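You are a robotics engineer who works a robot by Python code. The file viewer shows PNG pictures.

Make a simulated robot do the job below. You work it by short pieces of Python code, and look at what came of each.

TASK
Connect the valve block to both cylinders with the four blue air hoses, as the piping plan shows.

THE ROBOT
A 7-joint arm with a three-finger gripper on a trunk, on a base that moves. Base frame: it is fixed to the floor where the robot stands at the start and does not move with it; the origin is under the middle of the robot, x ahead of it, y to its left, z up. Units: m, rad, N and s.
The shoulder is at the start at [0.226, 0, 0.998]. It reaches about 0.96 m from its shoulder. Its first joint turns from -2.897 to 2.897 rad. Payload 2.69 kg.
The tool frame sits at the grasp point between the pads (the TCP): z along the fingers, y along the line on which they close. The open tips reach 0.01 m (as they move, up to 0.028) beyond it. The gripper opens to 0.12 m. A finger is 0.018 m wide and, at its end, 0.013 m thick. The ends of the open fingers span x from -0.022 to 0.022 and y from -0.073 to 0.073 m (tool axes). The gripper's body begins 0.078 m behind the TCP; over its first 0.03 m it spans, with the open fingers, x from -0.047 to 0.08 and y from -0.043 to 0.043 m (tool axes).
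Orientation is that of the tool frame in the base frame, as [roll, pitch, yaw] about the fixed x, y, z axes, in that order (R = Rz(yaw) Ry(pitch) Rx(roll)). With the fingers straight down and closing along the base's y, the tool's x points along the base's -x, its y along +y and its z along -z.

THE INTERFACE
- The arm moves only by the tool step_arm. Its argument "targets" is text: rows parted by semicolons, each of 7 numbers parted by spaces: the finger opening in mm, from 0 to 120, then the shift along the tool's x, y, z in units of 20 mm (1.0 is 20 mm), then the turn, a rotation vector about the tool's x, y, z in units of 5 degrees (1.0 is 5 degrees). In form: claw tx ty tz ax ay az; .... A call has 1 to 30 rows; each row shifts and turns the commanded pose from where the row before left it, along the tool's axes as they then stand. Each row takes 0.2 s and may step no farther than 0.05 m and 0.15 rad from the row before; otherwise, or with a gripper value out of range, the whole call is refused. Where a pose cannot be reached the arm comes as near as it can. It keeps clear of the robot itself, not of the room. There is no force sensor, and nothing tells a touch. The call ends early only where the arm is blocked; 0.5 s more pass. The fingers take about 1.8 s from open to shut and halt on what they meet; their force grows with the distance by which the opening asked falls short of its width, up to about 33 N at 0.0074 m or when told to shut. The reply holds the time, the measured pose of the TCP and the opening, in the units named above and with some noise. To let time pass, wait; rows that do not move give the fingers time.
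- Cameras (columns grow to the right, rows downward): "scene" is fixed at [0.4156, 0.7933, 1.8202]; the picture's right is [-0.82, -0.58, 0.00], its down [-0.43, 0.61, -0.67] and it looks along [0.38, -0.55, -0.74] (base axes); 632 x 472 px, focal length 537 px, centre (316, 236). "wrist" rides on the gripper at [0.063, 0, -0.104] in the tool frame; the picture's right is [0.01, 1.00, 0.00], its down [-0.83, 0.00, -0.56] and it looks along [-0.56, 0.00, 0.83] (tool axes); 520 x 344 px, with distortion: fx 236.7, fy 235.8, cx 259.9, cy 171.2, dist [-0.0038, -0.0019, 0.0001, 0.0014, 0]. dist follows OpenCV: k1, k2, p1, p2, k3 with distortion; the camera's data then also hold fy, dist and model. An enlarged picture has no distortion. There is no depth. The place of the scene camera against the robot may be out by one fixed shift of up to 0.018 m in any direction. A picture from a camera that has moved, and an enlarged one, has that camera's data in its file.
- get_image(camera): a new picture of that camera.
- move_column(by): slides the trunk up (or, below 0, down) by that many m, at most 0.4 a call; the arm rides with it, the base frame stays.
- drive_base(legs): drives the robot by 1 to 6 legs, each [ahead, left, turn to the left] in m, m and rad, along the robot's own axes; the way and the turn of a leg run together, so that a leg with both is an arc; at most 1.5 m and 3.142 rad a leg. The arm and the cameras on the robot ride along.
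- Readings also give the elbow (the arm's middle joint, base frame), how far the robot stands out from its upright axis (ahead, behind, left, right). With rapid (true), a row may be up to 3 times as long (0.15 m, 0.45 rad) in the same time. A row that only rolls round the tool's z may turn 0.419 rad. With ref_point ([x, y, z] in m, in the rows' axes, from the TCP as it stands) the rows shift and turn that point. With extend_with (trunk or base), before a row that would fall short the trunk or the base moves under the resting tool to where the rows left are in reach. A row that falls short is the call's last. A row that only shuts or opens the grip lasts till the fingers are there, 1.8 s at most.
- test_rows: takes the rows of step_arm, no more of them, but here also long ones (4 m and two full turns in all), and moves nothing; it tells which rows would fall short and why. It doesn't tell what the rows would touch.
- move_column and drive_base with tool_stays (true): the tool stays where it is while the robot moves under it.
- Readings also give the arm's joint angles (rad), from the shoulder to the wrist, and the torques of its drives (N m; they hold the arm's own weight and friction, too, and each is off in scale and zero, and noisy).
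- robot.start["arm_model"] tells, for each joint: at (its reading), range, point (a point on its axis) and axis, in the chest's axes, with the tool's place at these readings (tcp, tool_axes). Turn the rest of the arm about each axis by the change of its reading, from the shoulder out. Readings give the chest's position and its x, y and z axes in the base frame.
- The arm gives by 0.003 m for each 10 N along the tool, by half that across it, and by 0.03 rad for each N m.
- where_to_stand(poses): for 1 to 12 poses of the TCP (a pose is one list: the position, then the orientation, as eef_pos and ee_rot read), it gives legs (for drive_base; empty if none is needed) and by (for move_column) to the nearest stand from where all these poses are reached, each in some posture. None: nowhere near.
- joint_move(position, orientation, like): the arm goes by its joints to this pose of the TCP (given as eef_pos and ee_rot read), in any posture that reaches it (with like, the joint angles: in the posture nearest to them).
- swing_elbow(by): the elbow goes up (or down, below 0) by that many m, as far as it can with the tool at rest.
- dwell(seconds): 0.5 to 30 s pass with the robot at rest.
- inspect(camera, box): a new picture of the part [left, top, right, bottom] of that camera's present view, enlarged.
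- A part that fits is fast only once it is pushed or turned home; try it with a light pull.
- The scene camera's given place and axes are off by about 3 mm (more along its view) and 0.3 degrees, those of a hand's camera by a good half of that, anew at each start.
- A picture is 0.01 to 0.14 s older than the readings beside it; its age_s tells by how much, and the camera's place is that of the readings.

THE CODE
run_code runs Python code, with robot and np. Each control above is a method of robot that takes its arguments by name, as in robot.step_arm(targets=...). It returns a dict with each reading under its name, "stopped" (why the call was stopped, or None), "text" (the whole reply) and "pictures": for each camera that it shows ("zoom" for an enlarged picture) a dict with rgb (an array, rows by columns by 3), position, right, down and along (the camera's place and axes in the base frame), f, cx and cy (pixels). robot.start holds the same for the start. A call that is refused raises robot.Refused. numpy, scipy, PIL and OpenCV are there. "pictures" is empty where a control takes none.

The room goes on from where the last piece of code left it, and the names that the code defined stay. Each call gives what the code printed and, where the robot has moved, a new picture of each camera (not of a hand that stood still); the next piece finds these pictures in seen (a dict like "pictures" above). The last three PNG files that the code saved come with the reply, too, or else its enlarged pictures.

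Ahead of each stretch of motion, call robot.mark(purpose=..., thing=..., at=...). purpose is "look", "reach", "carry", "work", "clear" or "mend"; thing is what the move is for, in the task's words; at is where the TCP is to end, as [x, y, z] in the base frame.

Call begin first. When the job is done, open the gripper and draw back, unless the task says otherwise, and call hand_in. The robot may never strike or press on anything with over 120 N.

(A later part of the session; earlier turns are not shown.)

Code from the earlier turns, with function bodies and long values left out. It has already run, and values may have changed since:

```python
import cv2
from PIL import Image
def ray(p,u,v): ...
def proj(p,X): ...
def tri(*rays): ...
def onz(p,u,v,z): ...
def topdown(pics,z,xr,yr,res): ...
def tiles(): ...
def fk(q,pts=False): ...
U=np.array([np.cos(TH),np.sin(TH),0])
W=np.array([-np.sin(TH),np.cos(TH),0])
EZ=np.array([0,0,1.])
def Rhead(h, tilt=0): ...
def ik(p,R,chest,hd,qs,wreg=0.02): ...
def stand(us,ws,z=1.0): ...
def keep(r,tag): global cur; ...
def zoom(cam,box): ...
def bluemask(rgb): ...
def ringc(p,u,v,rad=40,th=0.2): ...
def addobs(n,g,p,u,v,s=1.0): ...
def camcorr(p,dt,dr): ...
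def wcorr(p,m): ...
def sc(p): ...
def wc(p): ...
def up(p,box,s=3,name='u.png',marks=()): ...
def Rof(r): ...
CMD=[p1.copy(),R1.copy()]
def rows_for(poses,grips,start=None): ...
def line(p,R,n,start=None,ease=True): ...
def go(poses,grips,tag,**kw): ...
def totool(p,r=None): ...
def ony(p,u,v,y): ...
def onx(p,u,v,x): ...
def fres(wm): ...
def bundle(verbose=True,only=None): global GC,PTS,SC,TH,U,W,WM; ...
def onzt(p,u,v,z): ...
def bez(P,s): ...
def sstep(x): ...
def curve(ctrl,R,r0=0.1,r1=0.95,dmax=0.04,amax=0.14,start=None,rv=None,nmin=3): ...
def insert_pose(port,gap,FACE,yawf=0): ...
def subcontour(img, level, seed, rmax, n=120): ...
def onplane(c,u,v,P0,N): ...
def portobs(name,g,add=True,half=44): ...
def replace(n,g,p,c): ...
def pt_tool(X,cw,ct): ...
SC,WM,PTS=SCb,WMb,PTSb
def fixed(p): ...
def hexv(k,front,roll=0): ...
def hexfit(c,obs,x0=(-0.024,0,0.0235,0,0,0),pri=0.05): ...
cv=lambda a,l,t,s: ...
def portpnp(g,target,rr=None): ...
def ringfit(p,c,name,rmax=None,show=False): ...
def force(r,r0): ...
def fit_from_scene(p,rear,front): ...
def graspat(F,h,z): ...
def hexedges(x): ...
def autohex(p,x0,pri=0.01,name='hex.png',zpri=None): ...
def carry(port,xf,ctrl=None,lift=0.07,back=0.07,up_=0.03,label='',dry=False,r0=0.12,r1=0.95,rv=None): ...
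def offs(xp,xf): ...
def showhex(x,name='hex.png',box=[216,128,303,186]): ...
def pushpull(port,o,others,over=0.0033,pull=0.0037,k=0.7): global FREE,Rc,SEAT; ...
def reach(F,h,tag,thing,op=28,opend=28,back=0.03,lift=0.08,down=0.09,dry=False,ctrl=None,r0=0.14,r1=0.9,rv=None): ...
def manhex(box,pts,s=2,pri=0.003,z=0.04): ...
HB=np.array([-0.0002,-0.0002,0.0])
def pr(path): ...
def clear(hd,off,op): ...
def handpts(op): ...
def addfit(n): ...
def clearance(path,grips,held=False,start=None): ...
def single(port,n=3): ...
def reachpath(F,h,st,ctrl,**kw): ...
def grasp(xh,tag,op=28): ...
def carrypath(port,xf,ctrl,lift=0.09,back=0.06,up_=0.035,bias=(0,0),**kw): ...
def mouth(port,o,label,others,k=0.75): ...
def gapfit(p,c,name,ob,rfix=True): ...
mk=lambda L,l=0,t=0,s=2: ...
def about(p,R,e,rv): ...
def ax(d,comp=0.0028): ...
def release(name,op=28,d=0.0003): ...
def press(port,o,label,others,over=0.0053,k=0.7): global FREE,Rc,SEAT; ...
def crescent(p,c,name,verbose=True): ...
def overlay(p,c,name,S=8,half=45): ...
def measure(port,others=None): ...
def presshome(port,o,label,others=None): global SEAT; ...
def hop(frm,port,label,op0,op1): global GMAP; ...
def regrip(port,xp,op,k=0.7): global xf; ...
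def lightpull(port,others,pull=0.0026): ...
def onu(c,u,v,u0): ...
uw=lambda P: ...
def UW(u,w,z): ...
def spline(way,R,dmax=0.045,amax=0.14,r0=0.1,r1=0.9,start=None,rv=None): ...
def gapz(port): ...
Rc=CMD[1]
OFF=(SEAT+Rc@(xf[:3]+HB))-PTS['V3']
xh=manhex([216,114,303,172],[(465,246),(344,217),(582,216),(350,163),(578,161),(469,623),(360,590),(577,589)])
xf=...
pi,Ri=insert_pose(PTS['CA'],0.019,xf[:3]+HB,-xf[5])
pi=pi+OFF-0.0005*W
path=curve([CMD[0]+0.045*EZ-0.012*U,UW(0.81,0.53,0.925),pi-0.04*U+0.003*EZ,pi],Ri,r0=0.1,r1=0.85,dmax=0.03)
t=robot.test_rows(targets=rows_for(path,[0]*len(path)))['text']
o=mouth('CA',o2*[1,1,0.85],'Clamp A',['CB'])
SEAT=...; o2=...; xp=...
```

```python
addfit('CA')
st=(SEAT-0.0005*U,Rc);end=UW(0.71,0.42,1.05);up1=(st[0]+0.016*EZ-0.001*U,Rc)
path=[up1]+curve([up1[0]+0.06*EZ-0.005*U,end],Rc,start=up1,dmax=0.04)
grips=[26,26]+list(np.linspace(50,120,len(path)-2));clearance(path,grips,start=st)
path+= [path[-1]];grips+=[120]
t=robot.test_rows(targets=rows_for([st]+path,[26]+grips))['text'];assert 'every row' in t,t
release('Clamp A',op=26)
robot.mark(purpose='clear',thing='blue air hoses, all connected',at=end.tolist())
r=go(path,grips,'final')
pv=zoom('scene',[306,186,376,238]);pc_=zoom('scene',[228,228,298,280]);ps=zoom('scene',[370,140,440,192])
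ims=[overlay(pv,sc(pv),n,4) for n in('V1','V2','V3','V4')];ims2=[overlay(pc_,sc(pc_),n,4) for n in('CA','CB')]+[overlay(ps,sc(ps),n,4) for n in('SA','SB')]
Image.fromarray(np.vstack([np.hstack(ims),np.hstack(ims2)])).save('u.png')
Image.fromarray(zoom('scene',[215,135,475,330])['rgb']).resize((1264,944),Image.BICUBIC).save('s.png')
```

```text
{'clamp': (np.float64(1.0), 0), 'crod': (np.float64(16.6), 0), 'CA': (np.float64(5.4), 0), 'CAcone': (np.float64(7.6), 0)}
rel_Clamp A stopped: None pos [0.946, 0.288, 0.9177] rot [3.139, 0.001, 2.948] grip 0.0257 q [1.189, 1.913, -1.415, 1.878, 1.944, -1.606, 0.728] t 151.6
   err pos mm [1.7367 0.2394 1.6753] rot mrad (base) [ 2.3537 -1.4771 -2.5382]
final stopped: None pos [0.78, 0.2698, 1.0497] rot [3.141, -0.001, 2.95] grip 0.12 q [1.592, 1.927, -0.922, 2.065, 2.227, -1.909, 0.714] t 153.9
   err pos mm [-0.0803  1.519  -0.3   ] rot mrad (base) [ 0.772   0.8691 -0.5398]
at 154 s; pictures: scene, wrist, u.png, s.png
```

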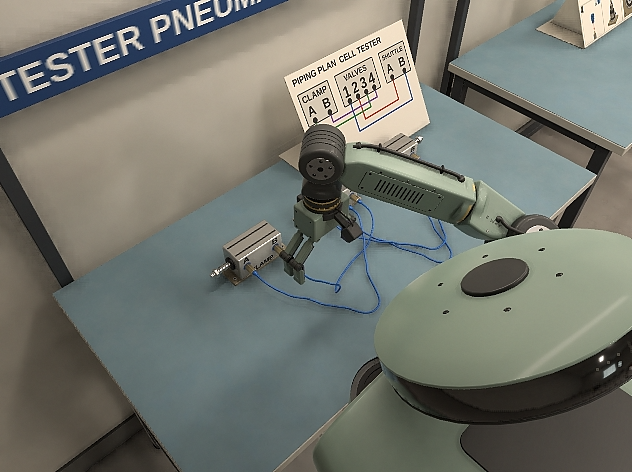

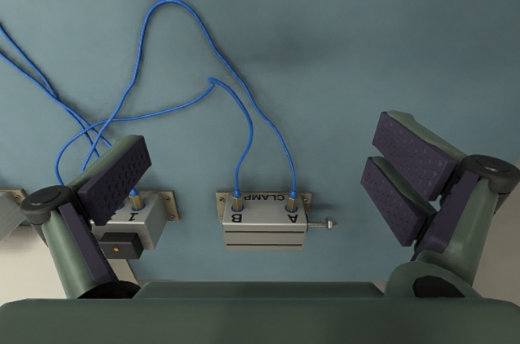

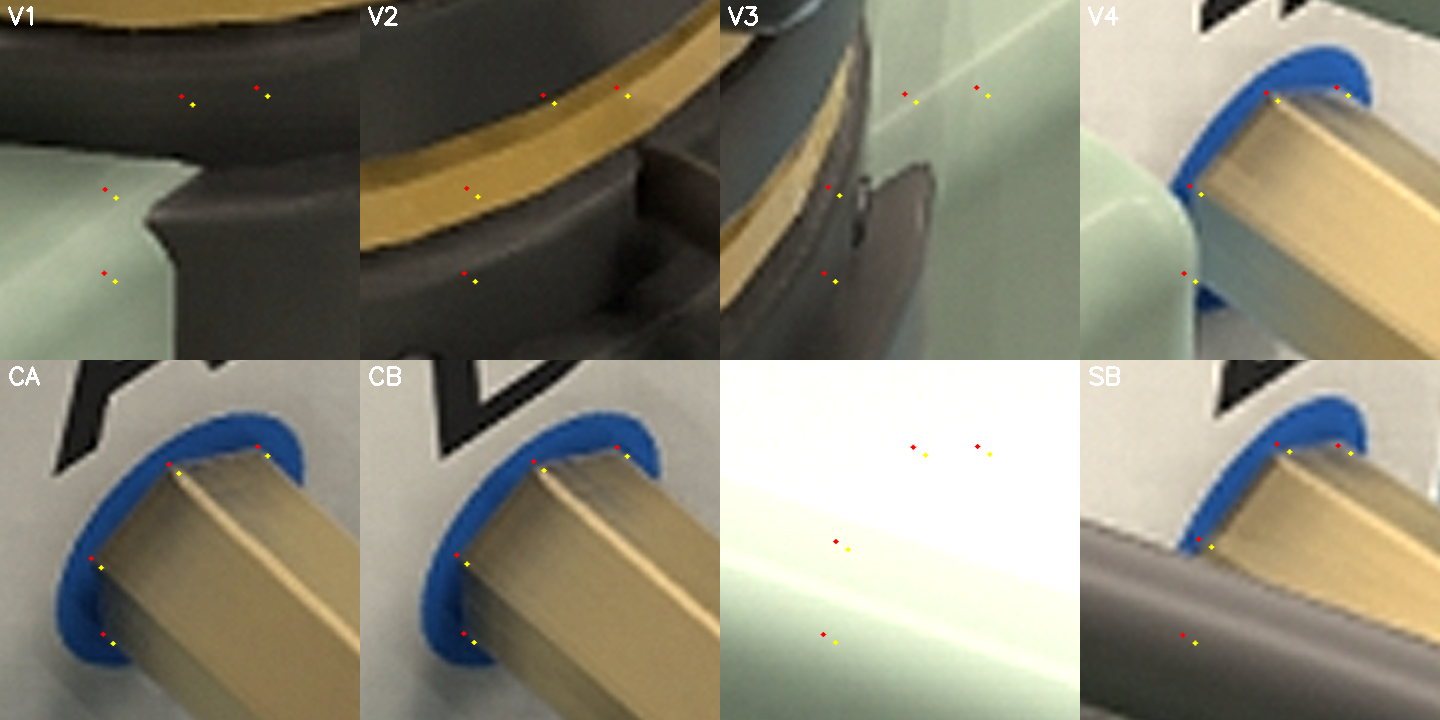

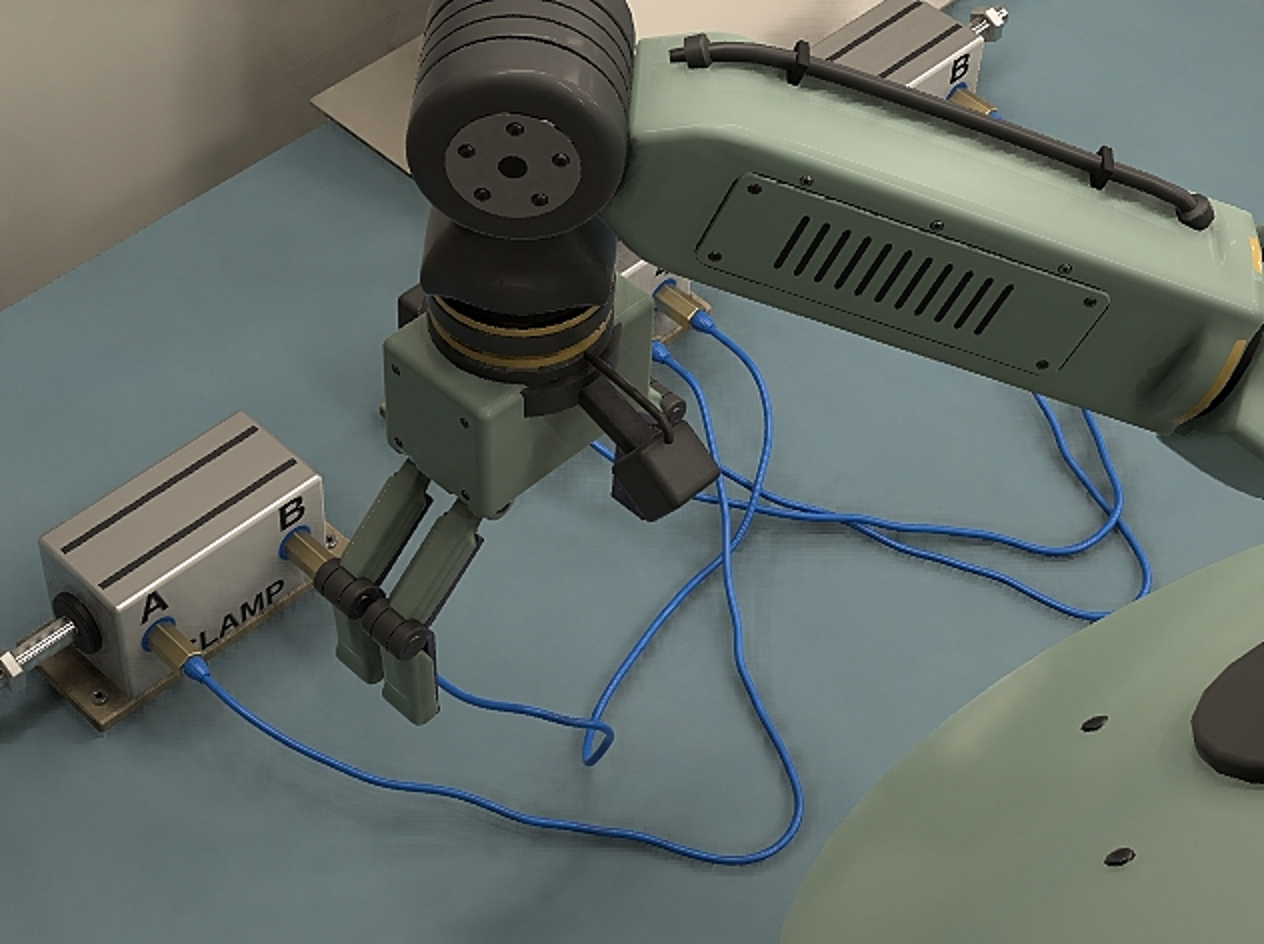

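```python
def markcones(p,c,names,S=2):
    im=cv2.resize(np.ascontiguousarray(p['rgb']),None,fx=S,fy=S,interpolation=cv2.INTER_CUBIC)
    for n in names:
        for d in(0,0.024,0.034):
            q=(proj(c,PTS[n]-d*U)+.5)*S-.5;cv2.circle(im,tuple(q.astype(int)),3,(255,0,0),-1)
    return im
p=zoom('scene',[320,186,390,238]);Image.fromarray(markcones(p,sc(p),['V3','V4'])).save('s.png')
p=zoom('wrist',[70,165,170,231]);Image.fromarray(markcones(p,wc(p),['V1'])).save('u.png')
```

```text
at 154 s; pictures: s.png, u.png
```

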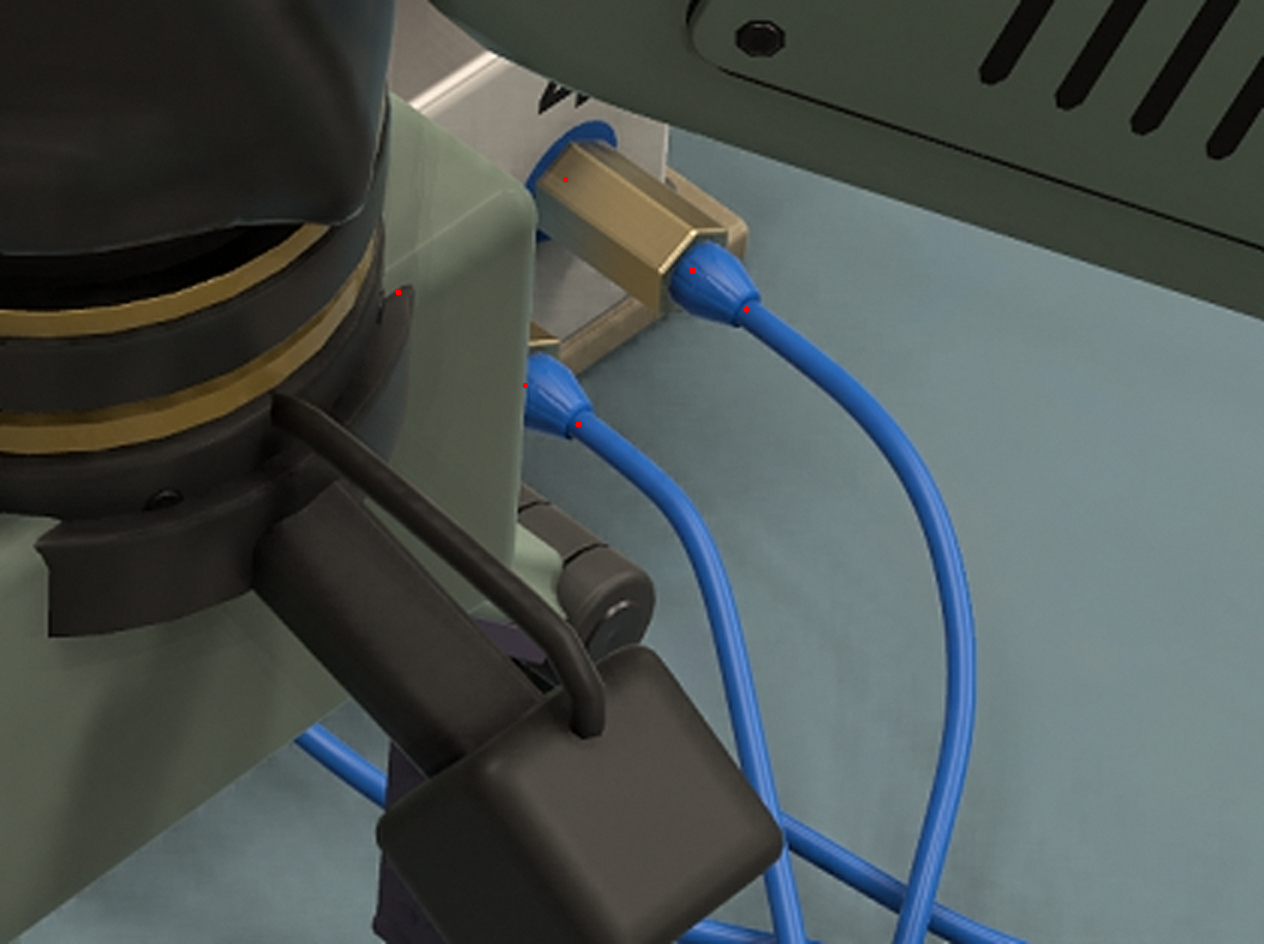

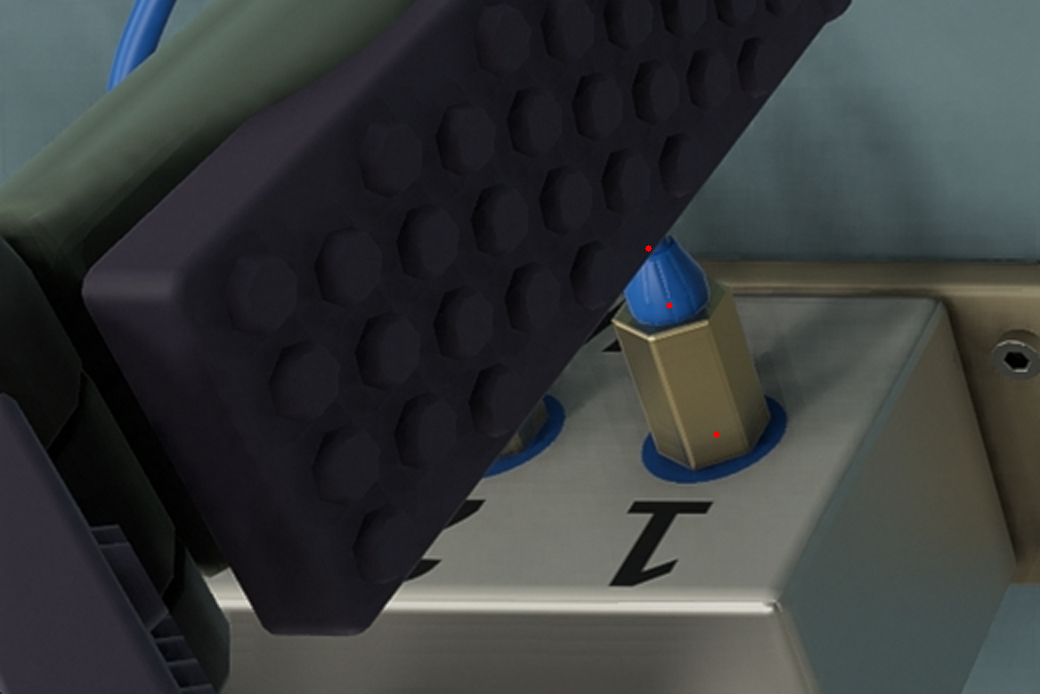

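Request:
hand_in()

```text
Handed in.
```

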